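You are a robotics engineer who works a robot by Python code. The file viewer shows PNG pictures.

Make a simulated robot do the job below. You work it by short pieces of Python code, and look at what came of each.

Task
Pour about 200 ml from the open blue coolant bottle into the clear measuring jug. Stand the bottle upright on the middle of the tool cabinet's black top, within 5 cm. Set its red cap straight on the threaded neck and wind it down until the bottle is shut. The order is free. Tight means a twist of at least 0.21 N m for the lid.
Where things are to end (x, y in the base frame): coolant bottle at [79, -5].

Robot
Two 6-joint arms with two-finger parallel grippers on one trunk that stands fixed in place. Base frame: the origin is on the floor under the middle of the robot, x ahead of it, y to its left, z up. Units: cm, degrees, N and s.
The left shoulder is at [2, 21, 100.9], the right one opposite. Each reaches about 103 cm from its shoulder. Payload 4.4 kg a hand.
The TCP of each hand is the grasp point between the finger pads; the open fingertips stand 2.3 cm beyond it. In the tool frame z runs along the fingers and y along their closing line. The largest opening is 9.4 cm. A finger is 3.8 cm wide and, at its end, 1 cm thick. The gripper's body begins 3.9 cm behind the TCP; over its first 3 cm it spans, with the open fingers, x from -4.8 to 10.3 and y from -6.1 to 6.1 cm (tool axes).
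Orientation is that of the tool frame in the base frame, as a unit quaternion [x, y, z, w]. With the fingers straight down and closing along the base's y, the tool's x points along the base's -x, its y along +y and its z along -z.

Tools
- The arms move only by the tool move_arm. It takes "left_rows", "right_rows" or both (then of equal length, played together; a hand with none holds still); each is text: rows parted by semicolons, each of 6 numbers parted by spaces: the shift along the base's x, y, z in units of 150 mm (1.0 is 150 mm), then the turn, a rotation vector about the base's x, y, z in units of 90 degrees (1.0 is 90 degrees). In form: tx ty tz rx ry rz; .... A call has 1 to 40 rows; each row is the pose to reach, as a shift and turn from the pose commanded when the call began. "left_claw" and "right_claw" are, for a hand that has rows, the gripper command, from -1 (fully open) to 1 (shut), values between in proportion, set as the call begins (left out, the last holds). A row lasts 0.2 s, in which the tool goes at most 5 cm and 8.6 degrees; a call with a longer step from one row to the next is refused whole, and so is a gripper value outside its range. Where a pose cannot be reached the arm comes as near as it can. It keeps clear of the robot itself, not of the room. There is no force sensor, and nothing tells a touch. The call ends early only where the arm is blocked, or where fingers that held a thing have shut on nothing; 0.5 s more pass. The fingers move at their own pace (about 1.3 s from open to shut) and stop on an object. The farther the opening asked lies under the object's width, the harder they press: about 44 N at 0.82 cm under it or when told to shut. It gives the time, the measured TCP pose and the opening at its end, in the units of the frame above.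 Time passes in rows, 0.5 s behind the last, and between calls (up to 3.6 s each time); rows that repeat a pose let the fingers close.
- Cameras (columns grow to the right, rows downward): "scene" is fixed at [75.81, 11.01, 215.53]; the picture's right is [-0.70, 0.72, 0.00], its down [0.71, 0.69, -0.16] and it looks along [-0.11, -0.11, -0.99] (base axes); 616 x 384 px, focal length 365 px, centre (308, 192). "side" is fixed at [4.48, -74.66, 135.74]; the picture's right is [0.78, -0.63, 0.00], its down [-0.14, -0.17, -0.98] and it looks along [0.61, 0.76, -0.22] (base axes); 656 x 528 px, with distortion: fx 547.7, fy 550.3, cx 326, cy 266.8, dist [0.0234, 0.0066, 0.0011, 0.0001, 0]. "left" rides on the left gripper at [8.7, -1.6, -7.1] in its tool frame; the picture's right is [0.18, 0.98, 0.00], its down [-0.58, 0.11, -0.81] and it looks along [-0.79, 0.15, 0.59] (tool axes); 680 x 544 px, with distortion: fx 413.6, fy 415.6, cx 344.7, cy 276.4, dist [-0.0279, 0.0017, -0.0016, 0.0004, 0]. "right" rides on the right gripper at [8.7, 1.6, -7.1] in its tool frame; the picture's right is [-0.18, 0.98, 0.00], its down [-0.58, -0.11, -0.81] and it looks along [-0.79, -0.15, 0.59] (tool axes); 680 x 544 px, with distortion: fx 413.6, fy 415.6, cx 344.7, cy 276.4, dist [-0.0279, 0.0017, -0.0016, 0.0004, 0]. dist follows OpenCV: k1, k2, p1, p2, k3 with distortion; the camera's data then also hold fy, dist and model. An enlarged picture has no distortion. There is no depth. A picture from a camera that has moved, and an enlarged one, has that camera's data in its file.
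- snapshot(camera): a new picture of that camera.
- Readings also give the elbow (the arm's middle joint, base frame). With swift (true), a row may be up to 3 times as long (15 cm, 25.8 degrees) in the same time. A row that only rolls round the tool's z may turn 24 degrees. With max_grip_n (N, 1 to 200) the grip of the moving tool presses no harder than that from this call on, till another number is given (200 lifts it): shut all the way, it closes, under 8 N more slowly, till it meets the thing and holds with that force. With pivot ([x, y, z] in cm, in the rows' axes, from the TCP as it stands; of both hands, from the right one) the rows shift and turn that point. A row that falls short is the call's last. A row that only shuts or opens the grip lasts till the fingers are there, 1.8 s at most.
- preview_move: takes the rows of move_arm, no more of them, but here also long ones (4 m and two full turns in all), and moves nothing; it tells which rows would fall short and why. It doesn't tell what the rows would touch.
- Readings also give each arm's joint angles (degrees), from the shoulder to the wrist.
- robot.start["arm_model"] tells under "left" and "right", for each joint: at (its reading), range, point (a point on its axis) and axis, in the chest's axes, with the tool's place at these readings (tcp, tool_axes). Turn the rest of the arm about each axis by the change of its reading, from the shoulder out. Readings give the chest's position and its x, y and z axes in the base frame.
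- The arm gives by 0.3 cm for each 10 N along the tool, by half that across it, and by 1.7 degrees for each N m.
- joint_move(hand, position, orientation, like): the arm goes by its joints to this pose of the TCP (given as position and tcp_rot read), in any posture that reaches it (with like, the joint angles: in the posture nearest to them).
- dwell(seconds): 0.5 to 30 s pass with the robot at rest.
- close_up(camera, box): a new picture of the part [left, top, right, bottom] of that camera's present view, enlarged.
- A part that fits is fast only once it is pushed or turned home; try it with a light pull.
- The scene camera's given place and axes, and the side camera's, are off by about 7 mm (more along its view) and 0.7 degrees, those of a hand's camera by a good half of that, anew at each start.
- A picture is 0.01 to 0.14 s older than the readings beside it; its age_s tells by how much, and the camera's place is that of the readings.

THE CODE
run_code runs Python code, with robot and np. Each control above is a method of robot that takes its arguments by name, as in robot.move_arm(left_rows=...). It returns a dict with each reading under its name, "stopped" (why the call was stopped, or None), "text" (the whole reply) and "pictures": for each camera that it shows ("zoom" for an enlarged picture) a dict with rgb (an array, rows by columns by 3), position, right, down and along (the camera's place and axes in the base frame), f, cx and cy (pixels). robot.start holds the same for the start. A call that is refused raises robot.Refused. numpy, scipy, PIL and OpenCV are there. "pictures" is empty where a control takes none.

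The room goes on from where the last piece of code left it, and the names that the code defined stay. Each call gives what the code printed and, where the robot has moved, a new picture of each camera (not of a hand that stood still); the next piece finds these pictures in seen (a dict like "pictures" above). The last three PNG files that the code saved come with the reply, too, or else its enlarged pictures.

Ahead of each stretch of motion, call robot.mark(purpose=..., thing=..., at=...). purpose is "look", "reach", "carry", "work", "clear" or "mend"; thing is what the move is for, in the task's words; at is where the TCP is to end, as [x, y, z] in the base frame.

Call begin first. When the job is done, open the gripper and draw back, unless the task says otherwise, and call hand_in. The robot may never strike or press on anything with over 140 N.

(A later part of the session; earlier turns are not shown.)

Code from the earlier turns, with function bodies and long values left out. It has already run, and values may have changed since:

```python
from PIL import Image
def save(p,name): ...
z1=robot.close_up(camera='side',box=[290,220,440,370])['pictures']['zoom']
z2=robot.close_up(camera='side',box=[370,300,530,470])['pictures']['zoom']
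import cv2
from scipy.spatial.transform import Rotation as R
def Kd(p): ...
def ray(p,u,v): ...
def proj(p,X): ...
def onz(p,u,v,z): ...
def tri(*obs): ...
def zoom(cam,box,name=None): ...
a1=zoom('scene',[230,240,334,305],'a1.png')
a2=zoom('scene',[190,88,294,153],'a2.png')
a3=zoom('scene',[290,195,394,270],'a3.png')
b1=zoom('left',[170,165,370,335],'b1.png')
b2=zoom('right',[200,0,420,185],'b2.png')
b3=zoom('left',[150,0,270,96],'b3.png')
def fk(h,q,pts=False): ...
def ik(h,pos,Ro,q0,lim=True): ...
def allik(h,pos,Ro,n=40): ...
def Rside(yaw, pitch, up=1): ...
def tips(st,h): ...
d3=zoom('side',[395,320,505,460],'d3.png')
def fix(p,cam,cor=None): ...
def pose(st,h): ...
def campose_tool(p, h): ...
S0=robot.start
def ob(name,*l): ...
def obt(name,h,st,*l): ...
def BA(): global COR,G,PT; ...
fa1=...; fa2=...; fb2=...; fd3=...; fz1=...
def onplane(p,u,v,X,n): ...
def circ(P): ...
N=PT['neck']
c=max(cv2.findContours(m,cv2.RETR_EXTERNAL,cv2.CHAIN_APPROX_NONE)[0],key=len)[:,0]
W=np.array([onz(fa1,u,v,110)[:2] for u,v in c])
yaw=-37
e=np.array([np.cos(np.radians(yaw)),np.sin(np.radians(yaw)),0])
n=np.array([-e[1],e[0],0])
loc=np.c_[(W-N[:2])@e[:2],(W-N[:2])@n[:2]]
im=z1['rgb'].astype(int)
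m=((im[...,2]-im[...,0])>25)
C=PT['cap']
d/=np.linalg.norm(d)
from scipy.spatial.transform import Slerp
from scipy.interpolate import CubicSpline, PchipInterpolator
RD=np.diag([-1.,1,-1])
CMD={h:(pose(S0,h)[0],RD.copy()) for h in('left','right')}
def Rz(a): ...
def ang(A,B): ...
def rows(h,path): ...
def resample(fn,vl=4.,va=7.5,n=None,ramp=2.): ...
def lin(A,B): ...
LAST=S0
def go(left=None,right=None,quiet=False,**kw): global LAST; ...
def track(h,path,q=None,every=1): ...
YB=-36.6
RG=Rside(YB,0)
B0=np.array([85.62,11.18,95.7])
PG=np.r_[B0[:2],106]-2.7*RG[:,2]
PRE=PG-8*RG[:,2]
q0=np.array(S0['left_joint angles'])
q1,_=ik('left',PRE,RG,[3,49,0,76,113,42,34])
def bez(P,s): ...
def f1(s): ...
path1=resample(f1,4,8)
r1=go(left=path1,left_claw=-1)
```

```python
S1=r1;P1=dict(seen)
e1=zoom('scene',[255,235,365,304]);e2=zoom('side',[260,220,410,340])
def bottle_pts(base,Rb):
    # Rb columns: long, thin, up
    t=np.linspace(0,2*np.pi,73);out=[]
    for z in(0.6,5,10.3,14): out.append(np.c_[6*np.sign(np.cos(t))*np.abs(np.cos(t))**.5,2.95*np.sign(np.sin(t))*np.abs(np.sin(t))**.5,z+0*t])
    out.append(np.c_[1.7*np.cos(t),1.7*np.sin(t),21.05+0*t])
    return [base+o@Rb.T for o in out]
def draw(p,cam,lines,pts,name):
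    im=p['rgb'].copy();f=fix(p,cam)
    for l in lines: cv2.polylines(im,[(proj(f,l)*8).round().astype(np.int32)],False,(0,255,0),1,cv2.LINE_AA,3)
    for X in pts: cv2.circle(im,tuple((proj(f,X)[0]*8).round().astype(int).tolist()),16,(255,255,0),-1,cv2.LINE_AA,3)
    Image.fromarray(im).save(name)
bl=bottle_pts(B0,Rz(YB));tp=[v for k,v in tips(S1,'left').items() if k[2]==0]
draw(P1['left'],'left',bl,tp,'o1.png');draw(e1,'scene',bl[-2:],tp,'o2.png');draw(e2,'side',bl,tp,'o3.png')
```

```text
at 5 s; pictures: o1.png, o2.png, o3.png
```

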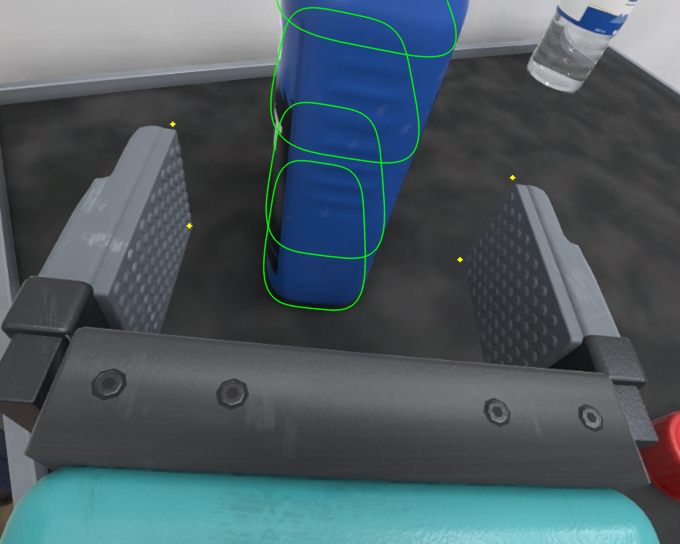

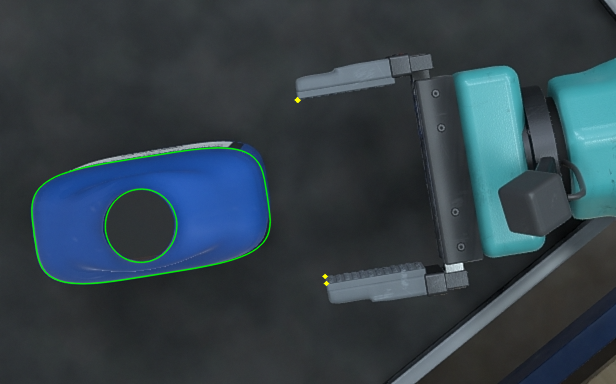

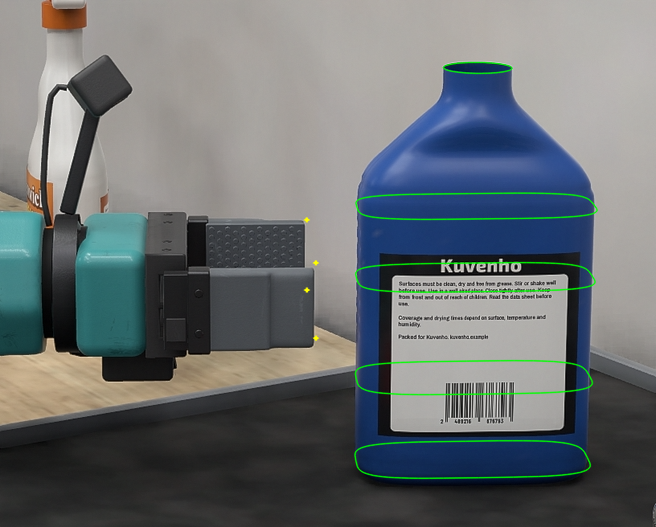

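```python
PG2=PG+[-.17,-.14,0]
go(left=resample(lin(CMD['left'],(PG2,RG)),2.2))
r2=go(left=[(PG2,RG)],left_claw=1)
```

```text
left t 6.6 [ 83.32  12.65 106.  ] err [0.04 0.   0.  ] [-0.05 -0.15 -0.17] w 9.42 [2.7, 48.2, 0.0, 75.6, 113.6, 40.8, 34.6]
left t 8.0 [ 83.31  12.7  106.03] err [0.03 0.05 0.03] [ 0.   -0.   -0.17] w 5.66 [2.7, 48.1, 0.0, 75.7, 113.7, 40.8, 34.7]
at 8 s; pictures: scene, left, side
```

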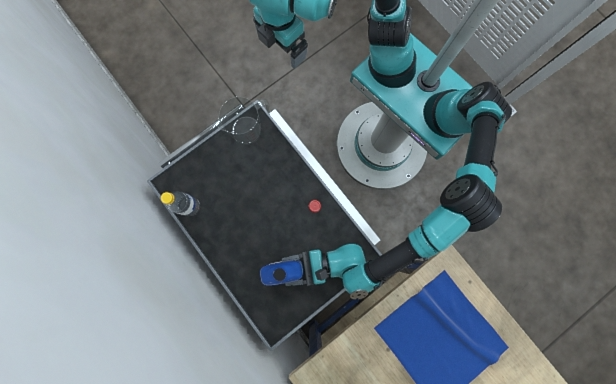

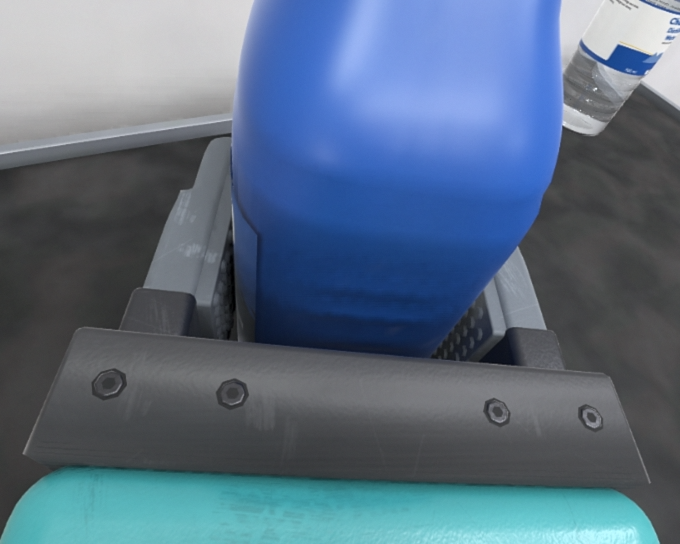

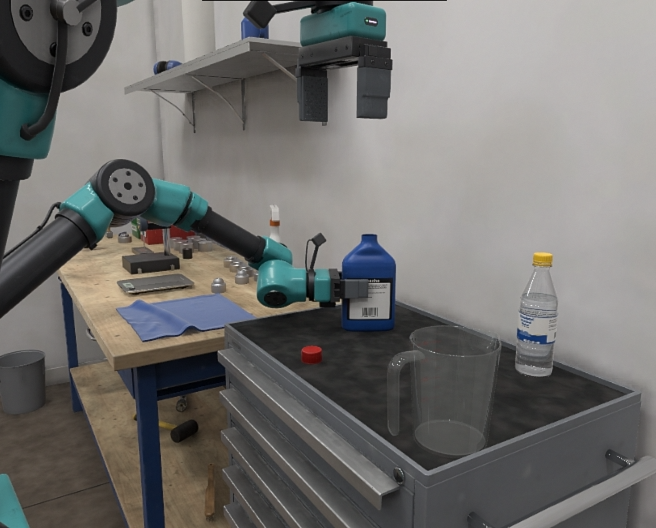

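```python
S2=r2;P2=dict(seen)
g1=zoom('scene',[255,235,365,304]);g2=zoom('side',[260,220,410,340])
def bottle_from_tool(p,Ro,off=np.array([-10.3,0,2.75])):
    return p+Ro@off,np.array([Ro[:,2],-Ro[:,1],Ro[:,0]]).T
bl=bottle_pts(*bottle_from_tool(*CMD['left']))
draw(g1,'scene',bl[-2:],[],'o2.png');draw(g2,'side',bl,[],'o3.png')
dd=np.array([0,1.2,1.7,2.3,3.25,4.2,5.1,6.1,7.3,21.05]);aa=np.array([1.7,1.75,2,2.67,3.7,4.7,5.5,5.9,6,6]);bb=np.array([1.7,1.75,1.9,2.1,2.2,2.3,2.7,2.9,2.95,2.95])
st=.15;gx,gy,gd=np.meshgrid(np.arange(-6,6,st)+st/2,np.arange(-3,3,st)+st/2,np.arange(0,20.8,st)+st/2,indexing='ij')
A_=np.interp(gd,dd,aa)-.12;B_=np.interp(gd,dd,bb)-.12;ex=np.interp(gd,[1.5,5],[2,4])
ins=(np.abs(gx/A_)**ex+np.abs(gy/B_)**ex)<1;vx,vd=gx[ins],gd[ins]
def Vret(th):
    t=np.radians(th);return np.clip(.5-(-(vx-1.58)*np.sin(t)-vd*np.cos(t))/st,0,1).sum()*st**3
print([(t,round(Vret(t))) for t in [0,30,40,45,50,55,60,65,70,75,80,85,90,95,100,105,110]])
# surface points
tt=np.linspace(0,2*np.pi,90);SP=[]
for d_ in np.arange(0,21.06,.25):
    e_=2/np.interp(d_,[1.5,5],[2,4]);SP.append(np.c_[10.75-d_+0*tt,np.interp(d_,dd,bb)*np.sign(np.sin(tt))*np.abs(np.sin(tt))**e_,2.75+np.interp(d_,dd,aa)*np.sign(np.cos(tt))*np.abs(np.cos(tt))**e_])
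SP=np.vstack(SP);LIP=np.array([10.75,0,4.4]);JC=np.array([61.7,-31.2]);YP=-105
def pourpose(th,back,zl,yaw=YP):
    Ro=Rside(yaw,th);hd=Rside(yaw,0)[:,2]
    return np.r_[JC,zl]-back*hd-Ro@LIP,Ro
def clear(p,Ro):
    W=p+SP@Ro.T;r=np.linalg.norm(W[:,:2]-JC,axis=1);z=np.minimum(W[:,2],110.3)
    return np.hypot(r-(5+.9*(z-95.7)/14.6),W[:,2]-z).min().round(2),W[:,2].min().round(1)
for th in [30,40,50,60,70,80,90,100,110]:
    o=[]
    for back in(1.5,2.5,3.2):
        zl=126
        while clear(*pourpose(th,back,zl))[0]>1.1 and zl>111: zl-=.1
        o.append((back,round(zl,1),float(clear(*pourpose(th,back,zl))[1])))
    print(th,o)
def oncone(p,u,v,far=True,r0=4.95):
    o,r=ray(p,u,v);t=np.linspace(30,130,20001);X=o+t[:,None]*r
    f=np.linalg.norm(X[:,:2]-JC,axis=1)-(r0+.066*(X[:,2]-96));k=np.where(f<0)[0];return X[k[-1] if far else k[0]]
for nm,u,v in[(125,288,331),(250,286,292),(375,289,254),(500,290,216),(625,290,181),(750,293,147),(1000,293,81),('floor',290,377)]: print(nm,oncone(fd3,u,v).round(2))
```

```text
[(0, 1080), (30, 1072), (40, 1056), (45, 1038), (50, 1014), (55, 984), (60, 944), (65, 888), (70, 805), (75, 694), (80, 583), (85, 475), (90, 369), (95, 263), (100, 161), (105, 83), (110, 43)]
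30 [(1.5, 126, 105.6), (2.5, 126, 105.6), (3.2, 125.8, 105.4)]
40 [(1.5, 124.0, 105.1), (2.5, 122.8, 103.9), (3.2, 122.0, 103.1)]
50 [(1.5, 121.1, 104.3), (2.5, 120.2, 103.4), (3.2, 119.6, 102.8)]
60 [(1.5, 119.1, 104.8), (2.5, 118.5, 104.2), (3.2, 118.0, 103.7)]
70 [(1.5, 117.6, 106.3), (2.5, 117.0, 105.7), (3.2, 116.4, 105.1)]
80 [(1.5, 116.3, 108.4), (2.5, 115.5, 107.6), (3.2, 114.6, 106.7)]
90 [(1.5, 114.9, 110.6), (2.5, 114.1, 109.8), (3.2, 113.3, 109.0)]
100 [(1.5, 113.7, 110.6), (2.5, 113.0, 109.9), (3.2, 112.4, 109.3)]
110 [(1.5, 112.6, 110.7), (2.5, 112.1, 110.2), (3.2, 111.8, 109.9)]
125 [ 64.41 -26.92  97.85]
250 [ 64.37 -26.77  99.46]
375 [ 64.5  -26.73 101.01]
500 [ 64.56 -26.64 102.55]
625 [ 64.58 -26.55 103.96]
750 [ 64.7  -26.52 105.32]
1000 [ 64.74 -26.34 107.95]
floor [ 64.45 -27.09  95.95]
at 8 s; pictures: o2.png, o3.png
```

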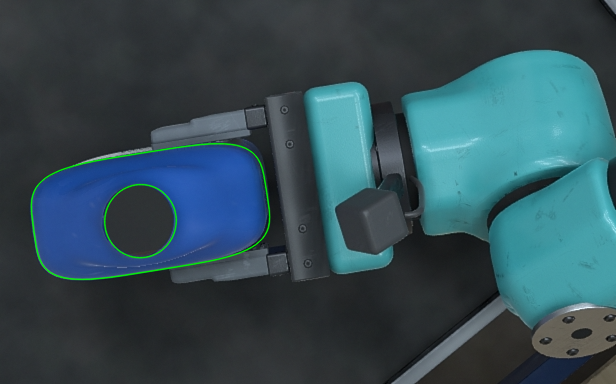

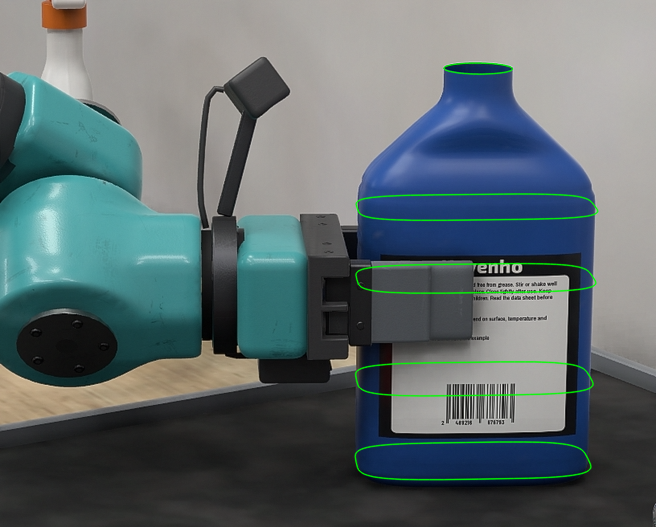

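```python
ZL=PchipInterpolator([40,50,60,70,80,90,100,110],[123.6,120.9,119.1,117.6,116.2,114.8,113.7,112.8])
def pp(th): return pourpose(th,2.4,float(ZL(th)))
A=CMD['left'];Pe,Re=pp(45)
def sm(x): x=np.clip(x,0,1);return x*x*(3-2*x)
def f2(s):
    p=bez([A[0],A[0]+[0,0,9],[70,-4,117],Pe],s)
    return p,Rside(YB+(YP-YB)*sm((s-.08)/.8),45*np.clip((s-.55)/.45,0,1)**1.6)
path2=resample(f2,2.8,5,ramp=3)
q=track('left',path2,every=2);print([tuple(map(float,clear(*x))) for x in path2])
tl=[pp(t) for t in range(50,111,10)];track('left',tl,q)
print(robot.preview_move(left_rows=rows('left',path2+tl))['text'])
```

```text
0 [ 83.3  12.6 106.5] [ 0.8 -0.6 -0. ] [  2.6  47.8   0.   75.6 113.4  40.4  35.2] 0.0 elb [ 39.  32. 127.] wr [ 69.  23. 106.]
2 [ 82.4  11.5 109.7] [ 0.78 -0.62 -0.  ] [  0.7  45.2   0.   75.9 110.2  39.2  39.4] 0.0 elb [ 38.  32. 129.] wr [ 69.  22. 110.]
4 [ 80.5   9.  112.2] [ 0.67 -0.74 -0.  ] [-1.5 43.8  0.  74.1 98.1 43.4 51. ] 0.0 elb [ 37.  31. 130.] wr [ 69.  22. 112.]
6 [ 78.8   6.6 113.5] [ 0.53 -0.85 -0.  ] [-3.3 43.9  0.  71.9 89.3 49.7 59.1] 0.0 elb [ 37.  30. 131.] wr [ 69.  22. 114.]
8 [ 77.1   4.1 114.5] [ 0.38 -0.92 -0.  ] [-5.  44.8  0.  69.2 82.9 56.9 64.9] 0.0 elb [ 38.  28. 130.] wr [ 70.  20. 114.]
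10 [ 75.3   1.4 115.3] [ 0.22 -0.98 -0.  ] [-7.  46.2  0.  66.3 78.3 64.3 69.2] 0.0 elb [ 38.  27. 130.] wr [ 71.  19. 115.]
12 [ 73.4  -1.6 115.9] [ 0.06 -1.   -0.03] [-9.7 47.7  0.  63.  73.3 70.8 73.6] 0.0 elb [ 39.  25. 130.] wr [ 72.  16. 116.]
14 [ 71.5  -4.8 116.5] [-0.09 -0.99 -0.12] [-13.3  48.8   0.   59.6  66.3  75.2  78.4] 0.0 elb [ 39.  22. 130.] wr [ 73.  13. 119.]
16 [ 69.6  -8.3 116.9] [-0.19 -0.95 -0.24] [-17.6  49.7   0.   56.8  58.2  77.4  83.1] 0.0 elb [ 39.  19. 130.] wr [ 73.   9. 121.]
18 [ 67.9 -11.8 117.2] [-0.23 -0.89 -0.39] [-22.5  49.9   0.   55.4  49.2  76.8  88. ] 0.0 elb [ 37.  16. 131.] wr [ 72.   4. 124.]
20 [ 66.4 -15.  117.5] [-0.22 -0.81 -0.54] [-27.4  49.8   0.   55.   39.5  74.2  94.2] 0.0 elb [ 36.  14. 132.] wr [ 70.  -1. 127.]
22 [ 65.4 -17.6 117.6] [-0.19 -0.72 -0.67] [-31.7  50.6   0.   53.8  30.3  73.5 100.6] 0.0 elb [ 35.  11. 133.] wr [ 69.  -5. 129.]
24 [ 65.1 -18.5 117.6] [-0.18 -0.68 -0.71] [-33.1  51.    0.   53.   26.9  73.7 103. ] 0.0 elb [ 35.  10. 133.] wr [ 68.  -6. 130.]
[(39.37, 96.2), (39.08, 97.5), (37.76, 99.5), (35.58, 101.0), (33.55, 101.9), (31.56, 102.6), (29.59, 103.2), (27.61, 103.8), (25.63, 104.2), (23.63, 104.6), (21.61, 105.0), (19.57, 105.3), (17.64, 105.4), (15.81, 105.4), (14.04, 105.3), (12.31, 105.1), (10.6, 104.8), (8.91, 104.6), (7.27, 104.4), (5.74, 104.2), (4.36, 104.1), (3.12, 104.1), (2.2, 104.1), (1.7, 104.2), (1.54, 104.2)]
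0 [ 65.2 -18.2 117.4] [-0.17 -0.62 -0.77] [-34.   51.3   0.   52.6  21.8  74.6 105.2] 0.0 elb [ 34.   9. 133.] wr [ 68.  -7. 131.]
1 [ 65.3 -17.8 117.5] [-0.13 -0.48 -0.87] [-36.1  52.2   0.   50.8  12.   78.  109.9] 0.0 elb [ 34.   8. 133.] wr [ 68.  -9. 133.]
2 [ 65.3 -17.7 118.1] [-0.09 -0.33 -0.94] [-38.4  53.8   0.   48.    2.6  82.7 113.8] 0.0 elb [ 33.   6. 132.] wr [ 67. -12. 135.]
3 [ 65.3 -17.9 118.7] [-0.04 -0.17 -0.98] [-40.7  56.1   0.   44.2  -6.2  88.4 116.8] 0.0 elb [ 33.   4. 131.] wr [ 66. -15. 136.]
4 [ 65.1 -18.5 119.2] [-0. -0. -1.] [-43.   59.4   0.   39.6 -14.6  94.8 118.5] 0.0 elb [ 33.   1. 130.] wr [ 65. -19. 137.]
5 [ 64.9 -19.4 119.9] [ 0.04  0.17 -0.98] [-45.2  64.3   0.   32.  -23.  102.9 118.3] 0.0 elb [ 33.  -3. 127.] wr [ 64. -22. 137.]
6 [ 64.5 -20.6 120.6] [ 0.09  0.33 -0.94] [-47.2  73.    0.   16.8 -32.9 113.6 113.9] 0.25 elb [ 33.  -7. 122.] wr [ 63. -26. 137.]
left hand would fall short: row 31, 32 (row 31: the arm would meet the other arm; short by 0.8 cm and 8.0 degrees; no clear posture reaches the last pose from here; it does with the tool turned by [-7.0, -27.0, -10.0] degrees about the base axes)
at 8 s; pictures: scene, side
```

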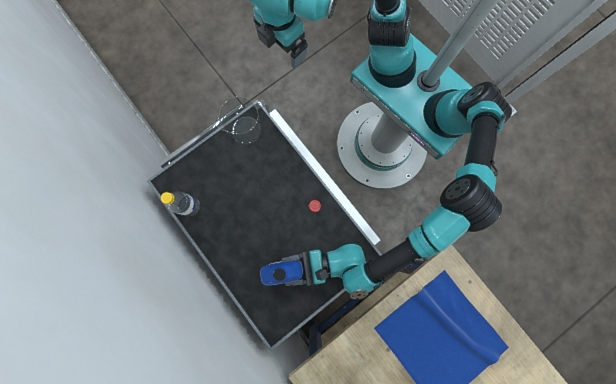

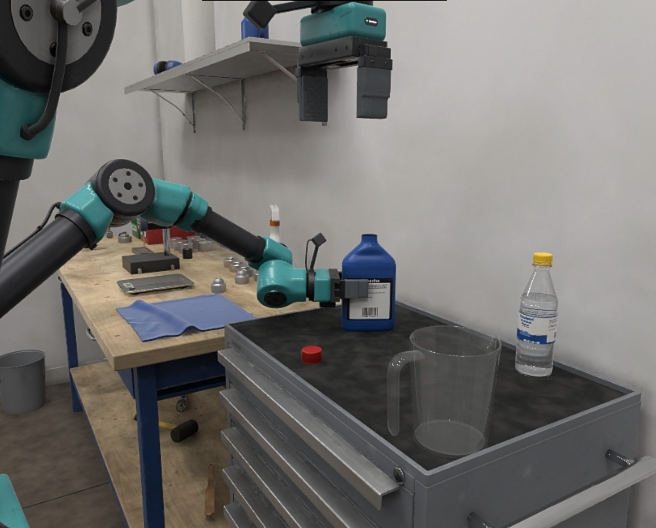

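```python
for yw in(-90,-100,-105,-112,-120):
    ths=[50,58,66,74,82,86,88,90,92,94,96,98,100,102,104]
    tl=[pourpose(t,2.4+(t>85)*.6,float(ZL(t))-(t>85)*.5,yw) for t in ths]
    print(yw,robot.preview_move(left_rows=rows('left',path2+tl))['text'][:170])
print({26+i:t for i,t in enumerate(ths)})
```

```text
-90 left hand would fall short: row 31, 32, 33, 34, 35, 36, 37, 38, 39, 40 (row 31: the arm would meet the other arm; short by 0.4 cm and 3.0 degrees; another posture of the 
-100 left hand would fall short: row 36, 37, 38, 39, 40 (row 36: the arm would meet the other arm; short by 0.4 cm and 4.0 degrees; another posture of the arm reaches the last
-105 every row is in reach
-112 every row is in reach
-120 left hand would fall short: row 28, 29, 30, 31, 32, 33, 34, 35, 36, 37, 38, 39, 40 (row 28: the arm is stretched; short by 0.5 cm and 8.0 degrees; no clear posture reache
{26: 50, 27: 58, 28: 66, 29: 74, 30: 82, 31: 86, 32: 88, 33: 90, 34: 92, 35: 94, 36: 96, 37: 98, 38: 100, 39: 102, 40: 104}
at 8 s; pictures: scene, side
```

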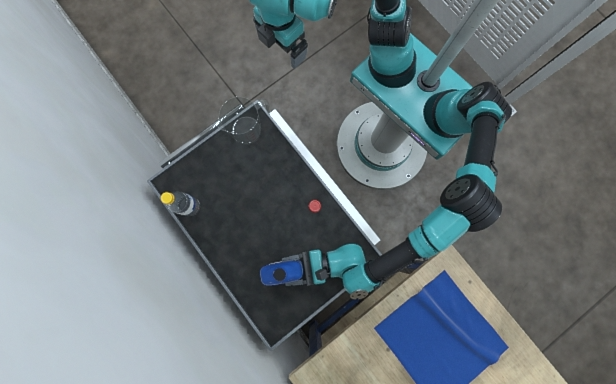

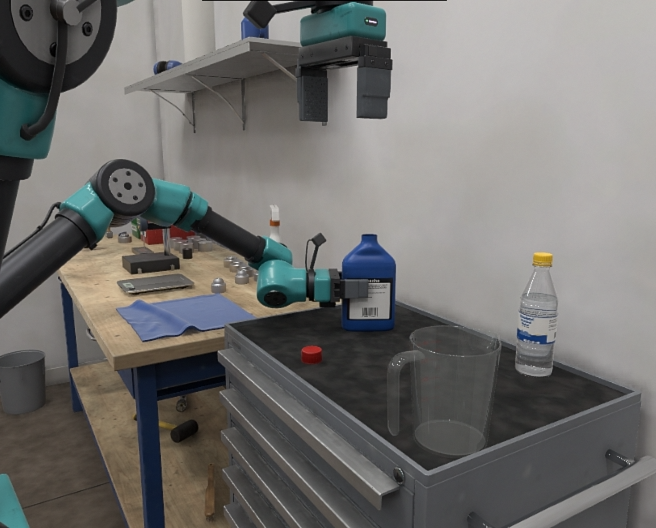

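```python
YP=-108
ZL=PchipInterpolator([40,50,60,70,80,90,100,110],[123.6,120.9,119.0,117.4,115.7,114.2,113.1,112.4])
def pp(th): return pourpose(th,float(np.interp(th,[50,90],[2.4,3.0])),float(ZL(th)),YP)
Pe,Re=pp(45);path2=resample(f2,2.8,5,ramp=3)
tl=[pp(t) for t in ths[:40-len(path2)]]
tx=robot.preview_move(left_rows=rows('left',path2+tl))['text'];print(tx,[float(clear(*x)[0]) for x in path2[-3:]+tl])
if tx.startswith('every'):
    robot.mark(purpose='carry',thing='coolant bottle',at=Pe.round(1).tolist())
    r3=go(left=path2)
    h1=zoom('side',[340,200,530,470]);h2=zoom('scene',[190,85,330,195]);h3=zoom('right',[220,0,520,290])
    tc=np.linspace(0,2*np.pi,73)
    def ring(c,r,z): return np.c_[c[0]+r*np.cos(tc),c[1]+r*np.sin(tc),z+0*tc]
    bl=bottle_pts(*bottle_from_tool(*pose(r3,'left')))+[ring(JC,5.9,110.2)]
    draw(h1,'side',bl,[],'o1.png');draw(h2,'scene',bl,[],'o2.png');draw(h3,'right',bl,[],'o3.png')
```

```text
every row is in reach [2.22, 1.71, 1.55, 1.52, 1.54, 1.48, 1.47, 1.5, 1.51, 1.52, 1.53, 1.53, 1.5, 1.5, 1.48, 1.48, 1.48, 1.48]
left t 13.5 [ 65.85 -18.79 117.58] err [ 0.1  -0.06 -0.07] [-0.19 -0.37  0.03] w 5.66 [-32.9, 53.5, 0.0, 48.1, 27.1, 77.9, 101.3]
at 13 s; pictures: scene, left, side, o1.png, o2.png, o3.png
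```

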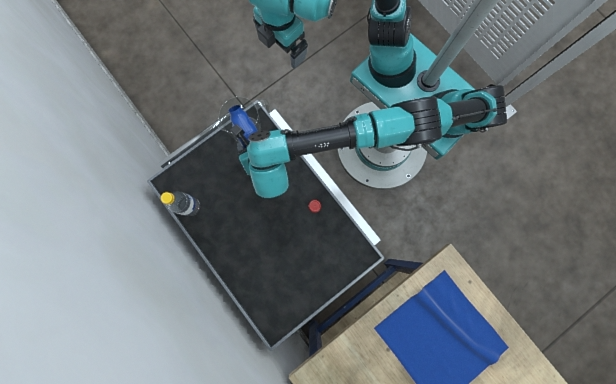

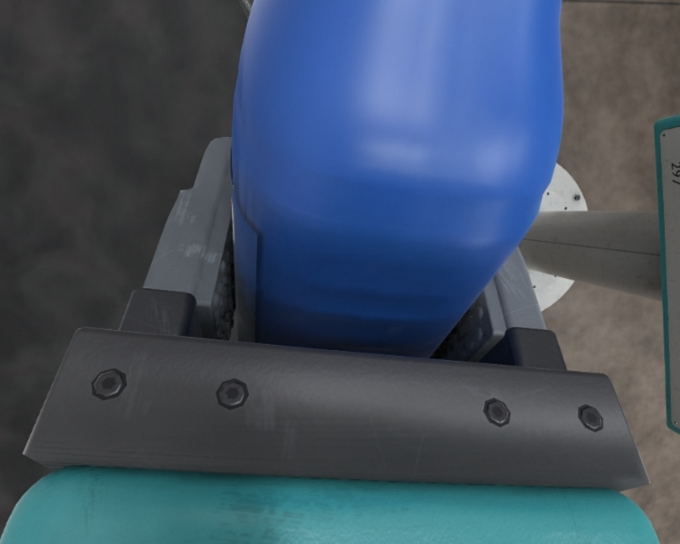

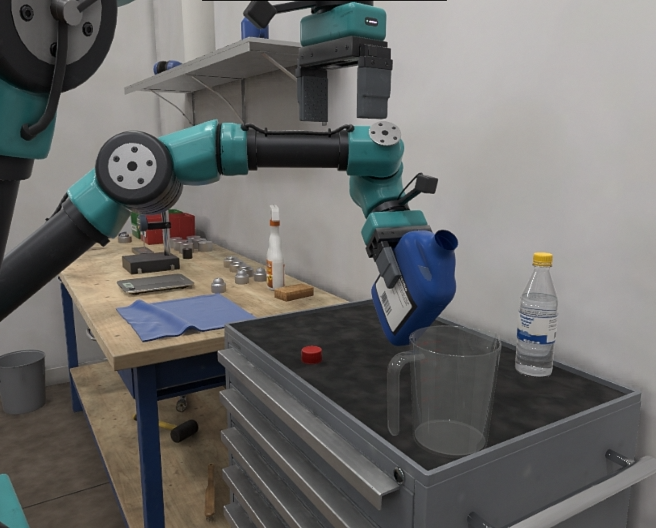

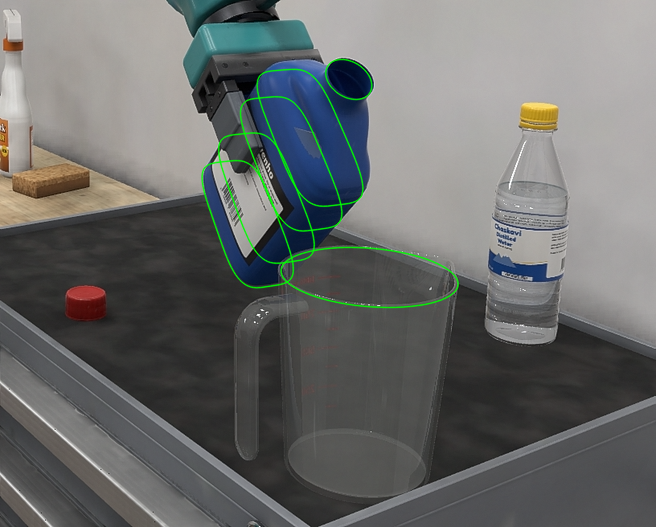

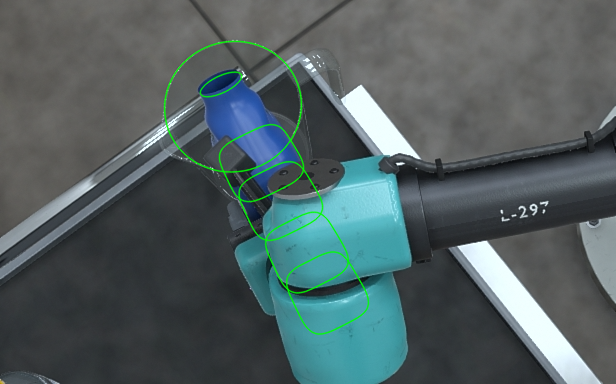

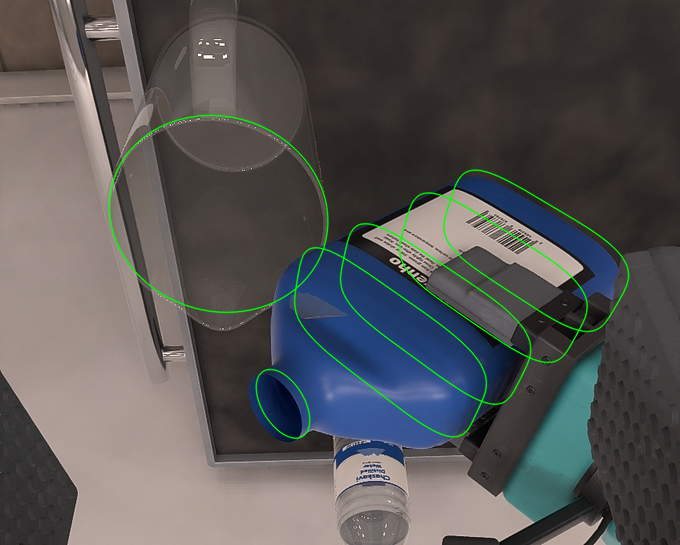

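```python
S3=r3;P3=dict(seen)
k1=zoom('side',[390,225,470,305],'k1.png');k2=zoom('right',[310,130,420,240],'k2.png')
print(tri((fix(h1,'side'),296,131),(fix(h3,'right'),348,313)),tri((fix(h1,'side'),312,128),(fix(h3,'right'),291,318)))
p,Ro=pose(S3,'left')
Wz=(p+np.c_[10.75-vd,0*vd,2.75+vx]@Ro.T)[:,2]
for z in np.arange(116,121,.5): print(z,round((Wz<z).sum()*st**3))
print('mouth',tri((fix(h1,'side'),350,79),(fix(h3,'right'),276,405),(fix(h2,'scene'),220,81)),p+Ro@[10.75,0,2.75])
JB=[405,385,495,465];j0=zoom('side',JB,'k3.png');jr0=zoom('right',[240,0,380,112])
```

```text
(array([ 61.55, -24.49, 119.19]), [0.05, 0.05]) (array([ 60.56, -26.94, 120.03]), [0.18, 0.18])
116.0 652
116.5 696
117.0 738
117.5 770
118.0 808
118.5 845
119.0 877
119.5 905
120.0 936
120.5 964
mouth (array([ 62.77, -28.07, 123.29]), [0.02, 0.06, 0.05]) [ 62.86715701 -27.85171684 123.24682765]
at 13 s; pictures: k1.png, k2.png, k3.png
```

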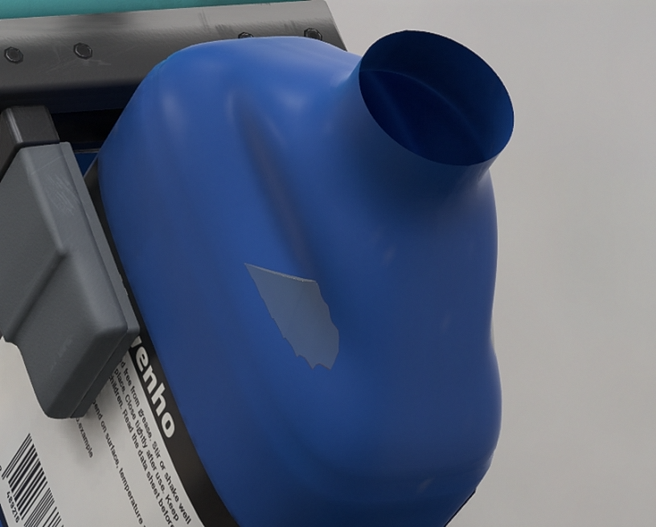

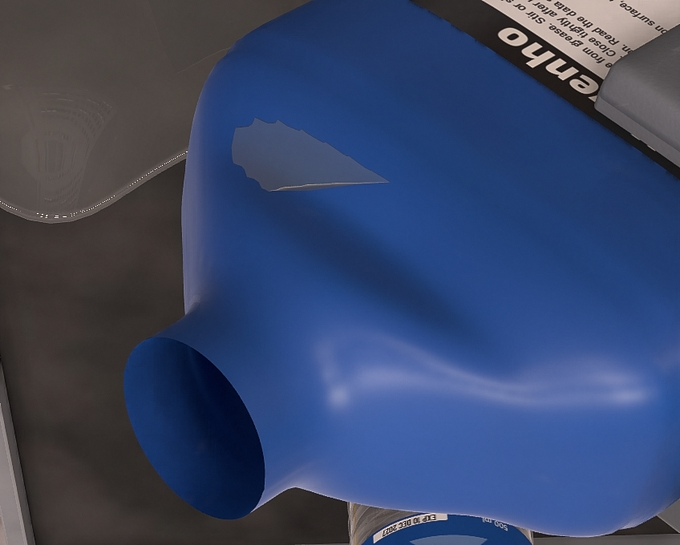

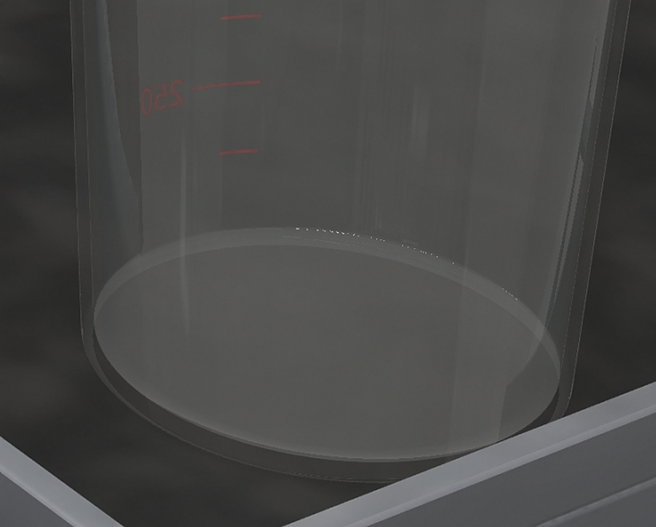

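```python
print(tri((fix(k1,'side'),245,263),(fix(k2,'right'),390,182)),tri((fix(k1,'side'),316,280),(fix(k2,'right'),272,191)))
robot.mark(purpose='work',thing='coolant bottle',at=pp(75)[0].round(1).tolist())
r4=go(left=[pp(t) for t in [46,48.5,51.5,54.5,57.5,60,62,63.7,65,66.1,67]]);TH=67
m1=zoom('side',[370,230,520,465],'m1.png');m2=zoom('side',JB,'m2.png');m3=zoom('right',[230,0,470,220],'m3.png')
```

```text
(array([ 61.42, -24.44, 119.5 ]), [0.09, 0.09]) (array([ 61.28, -26.49, 119.49]), [0.07, 0.07])
left t 15.8 [ 66.2  -17.75 117.74] err [ 0.09 -0.12  0.01] [-0.23 -0.1  -0.24] w 5.66 [-37.1, 55.3, 0.0, 44.7, 5.9, 84.3, 109.4]
at 17 s; pictures: scene, left, side, m1.png, m2.png, m3.png
```

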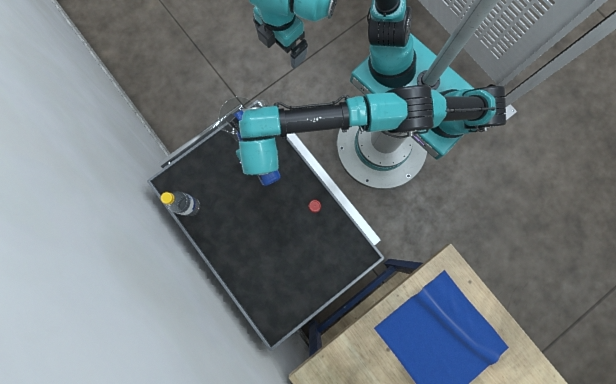

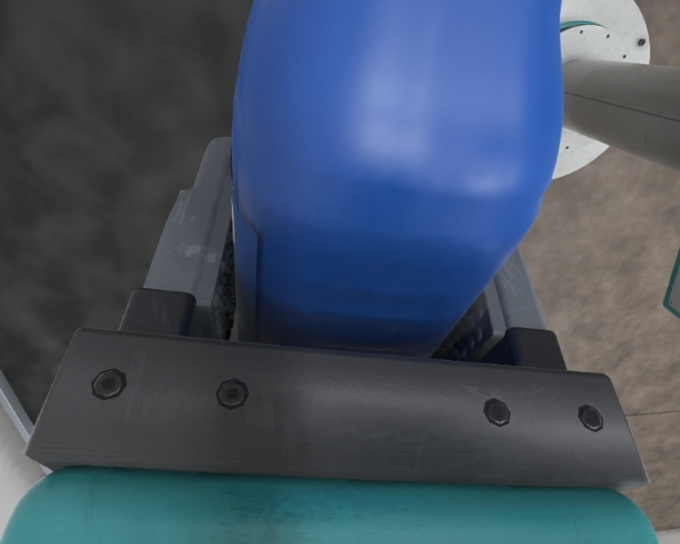

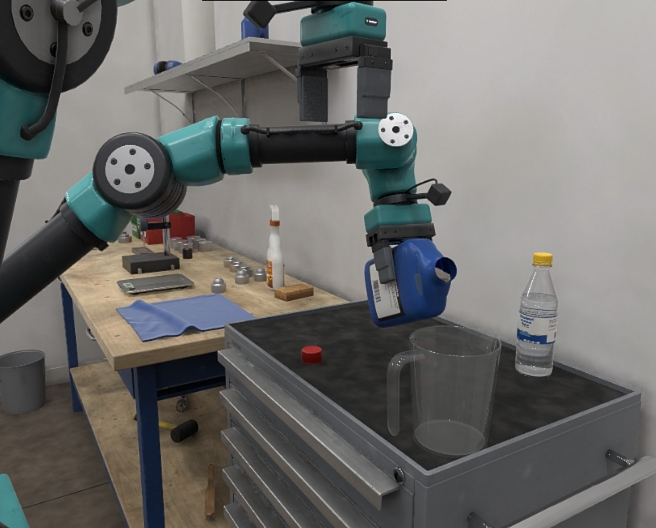

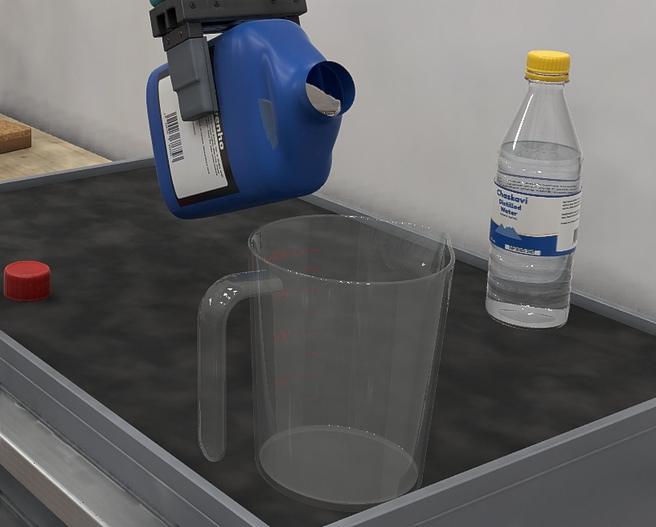

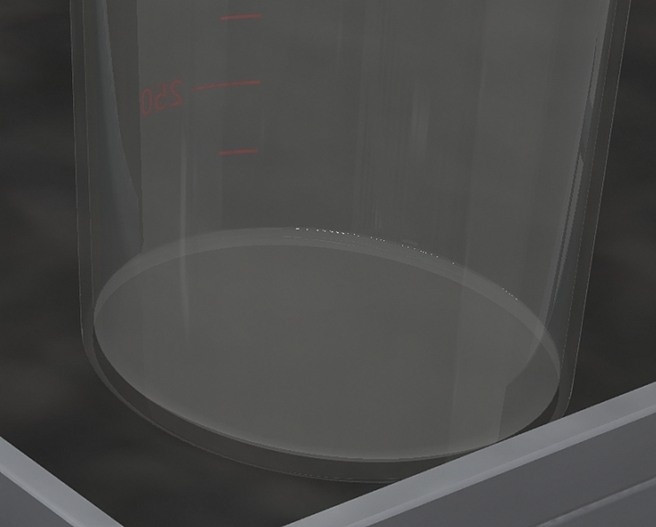

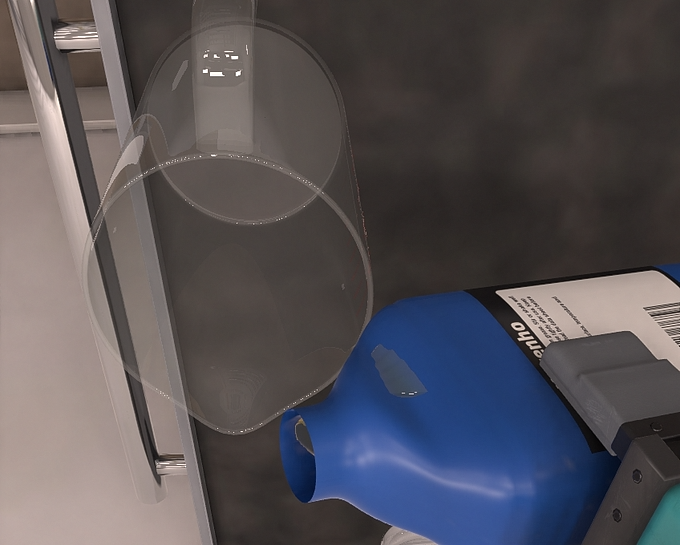

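```python
r5=go(left=[pp(t) for t in np.linspace(67,73,9)[1:]]);TH=73
m0=zoom('side',[370,230,520,465],'m1.png');m2=zoom('side',JB,'m2.png');m3=zoom('right',[230,0,470,220],'m3.png')
```

```text
left t 18.7 [ 66.21 -17.49 118.06] err [0.09 0.1  0.1 ] [-0.14 -0.06 -0.17] w 5.66 [-38.5, 56.4, 0.0, 42.9, 0.3, 87.0, 111.1]
at 20 s; pictures: scene, left, side, m1.png, m2.png, m3.png
```

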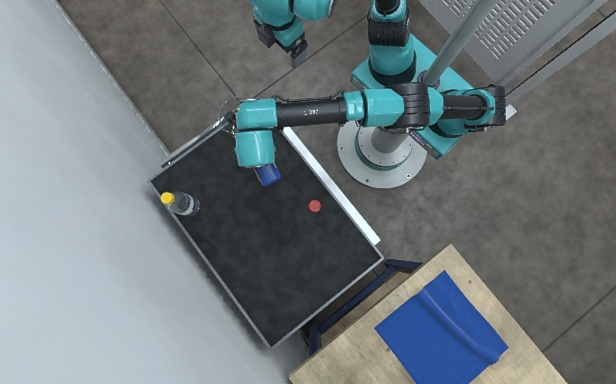

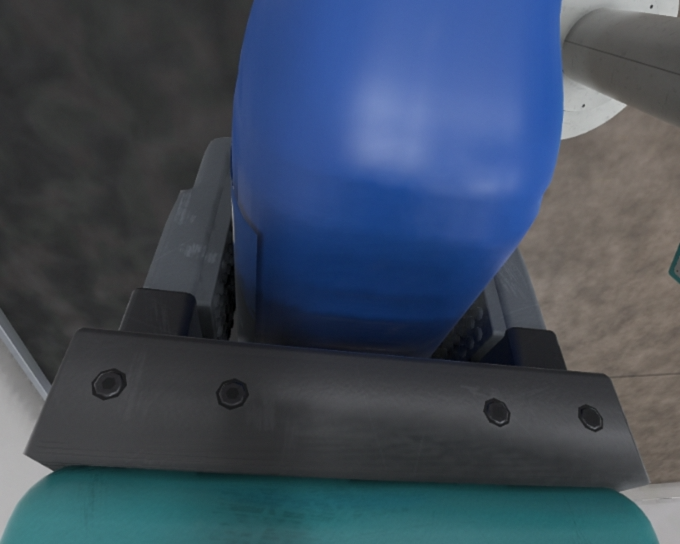

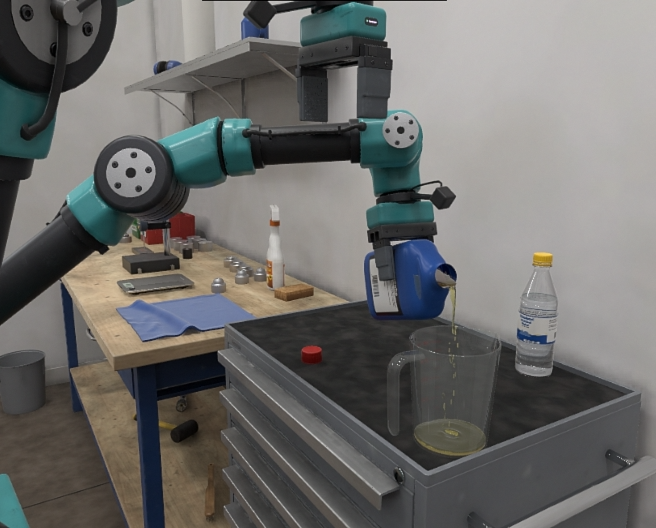

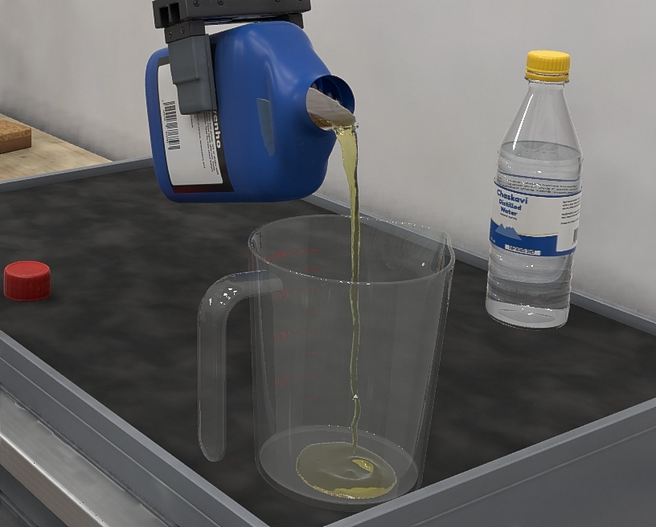

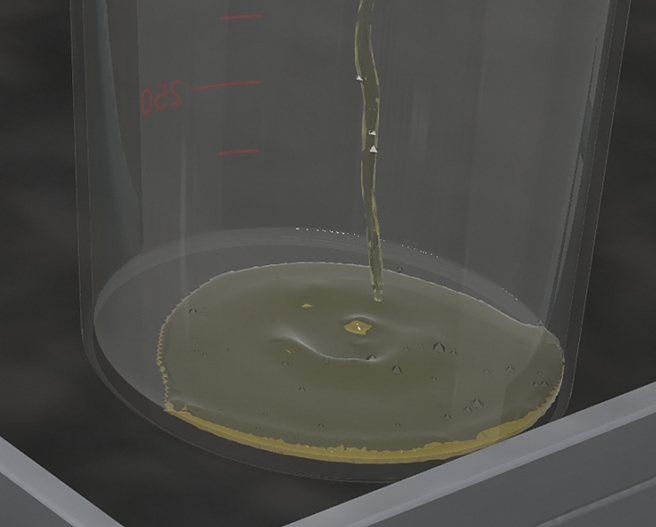

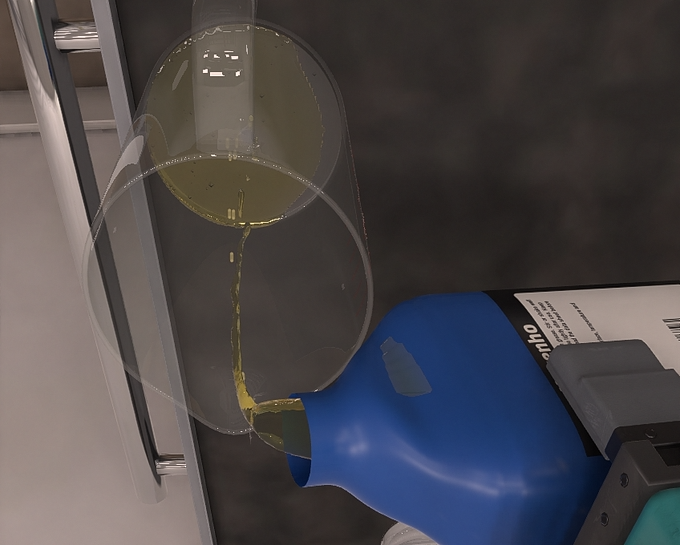

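```python
def level(z=None):
    z=zoom('side',JB) if z is None else z
    im=z['rgb'].astype(float);y=np.median((im[...,1]-im[...,2])[:,232:262],axis=1);y=np.convolve(y,np.ones(3)/3,'same')
    k=[v for v in range(20,330) if (y[v:v+14]>7).all()]
    v=k[0] if k else 330
    return float(np.interp(-v,[-230,-151.5,-83,-16.5],[0,125,250,375])),v,z,y
ml,v,z,y=level();print(ml,v,y[100:330:8].round(0));save(z,'m2.png')
print(level(j0)[:2],level(m2)[:2])
```

```text
38.21656050955414 206 [ 2.  2.  2.  2.  2.  1.  1.  1.  1.  2.  2.  1.  2.  3. 13. 15. 15. 15.
 15. 14. 15. 17. 31. 23. 16. 17. 35. 24. 16.]
(0.0, 330) (0.0, 270)
at 24 s; pictures: m2.png
```

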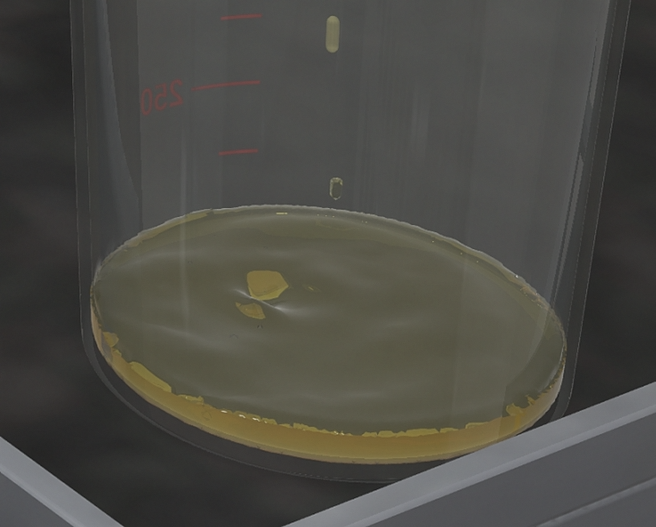

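```python
r6=go(left=[pp(t) for t in np.linspace(73,78.5,10)[1:]]);TH=78.5
for i in range(6):
    ml,v,z,y=level();print(round(ml),v)
    if ml>190:
        go(left=[pp(t) for t in (75,71,68)]);TH=68;break
save(z,'m2.png');m0=zoom('side',[370,230,520,465],'m1.png')
```

```text
left t 30.8 [ 66.2  -17.79 118.14] err [ 0.1  -0.13  0.03] [-0.13 -0.24 -0.05] w 5.66 [-39.7, 57.4, 0.0, 41.6, -4.8, 89.2, 112.6]
86 176
102 166
110 161
118 156
123 153
128 150
at 34 s; pictures: scene, left, side, m2.png, m1.png
```

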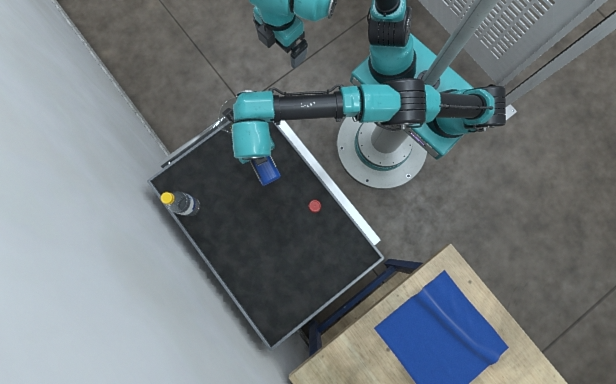

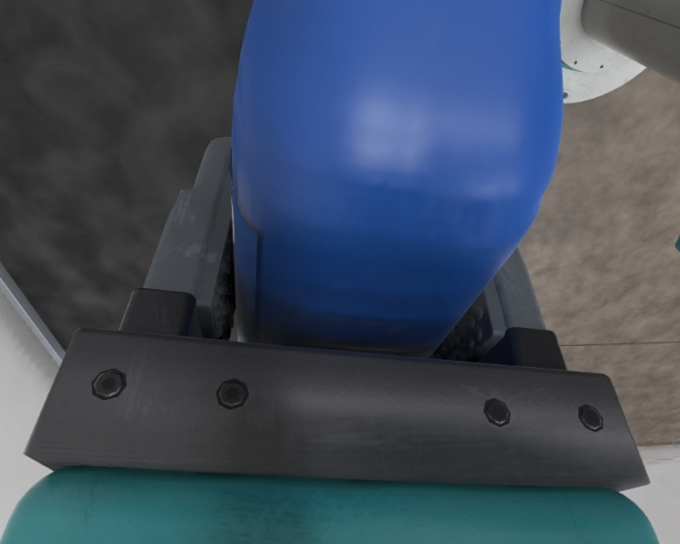

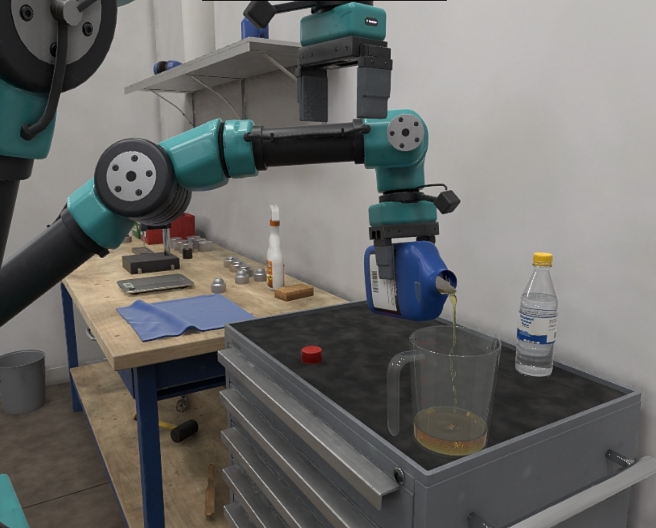

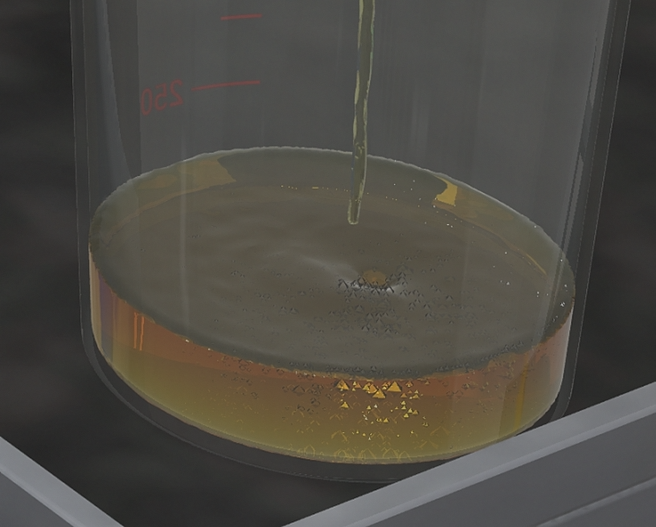

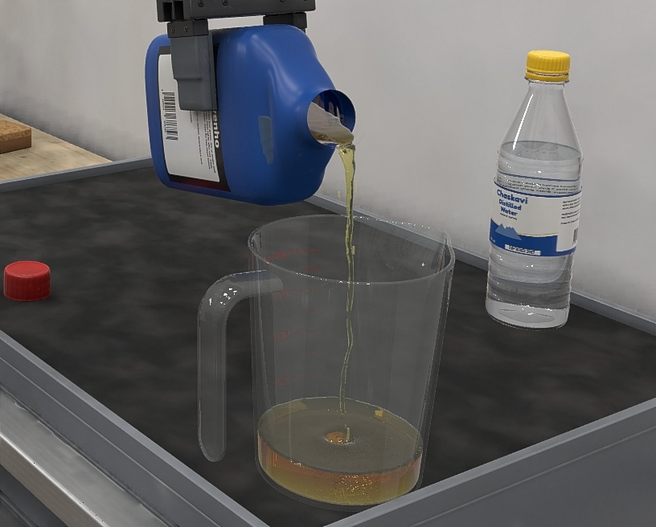

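```python
def level(z=None):
    z=zoom('side',JB) if z is None else z
    im=z['rgb'].astype(float);y=np.median(((im[...,0]+im[...,1])/2-im[...,2])[:,232:262],axis=1);y=np.convolve(y,np.ones(3)/3,'same')
    k=[v for v in range(20,330) if (y[v:v+14]>6.5).all()]
    v=k[0] if k else 330
    return float(np.interp(-v,[-230,-151.5,-83,-16.5],[0,125,250,375])),v,z,y
ml,v,z,y=level();print('start',ml,v,y[100:260:8].round(0))
d=(200-float(np.clip(ml,140,175)))/21+.6
go(left=[pp(t) for t in np.linspace(TH,TH+d,5)[1:]]);TH+=d;print(TH)
last=None
for i in range(14):
    ml,v,z,y=level();print(round(ml),v)
    rate=8 if last is None else max(2,ml-last);last=ml
    if ml+1.7*rate>=199: break
r7=go(left=[pp(t) for t in (TH-2,TH-5,TH-9,TH-13,66)]);TH=66
ml,v,z,y=level();print('end',ml,v);save(z,'m2.png');m0=zoom('side',[370,230,520,465],'m1.png')
```

```text
start 158.75912408759123 133 [ 1.  2.  2.  2.  6. 14.  9. 10.  9. 10. 11. 15. 15. 12. 13. 13. 13. 13.
 11. 11.]
left t 39.4 [ 66.16 -17.77 118.18] err [ 0.08 -0.05 -0.03] [-0.21 -0.16 -0.11] w 5.66 [-40.2, 57.9, 0.0, 41.2, -6.9, 90.4, 113.1]
81.06385123392423
166 129
170 127
179 122
186 118
193 114
left t 42.8 [ 66.16 -17.71 117.65] err [ 0.06 -0.06 -0.03] [-0.   -0.19 -0.1 ] w 5.66 [-36.9, 55.3, 0.0, 44.6, 6.6, 84.2, 109.3]
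end 160.5839416058394 132
at 43 s; pictures: scene, left, side, m2.png, m1.png
```

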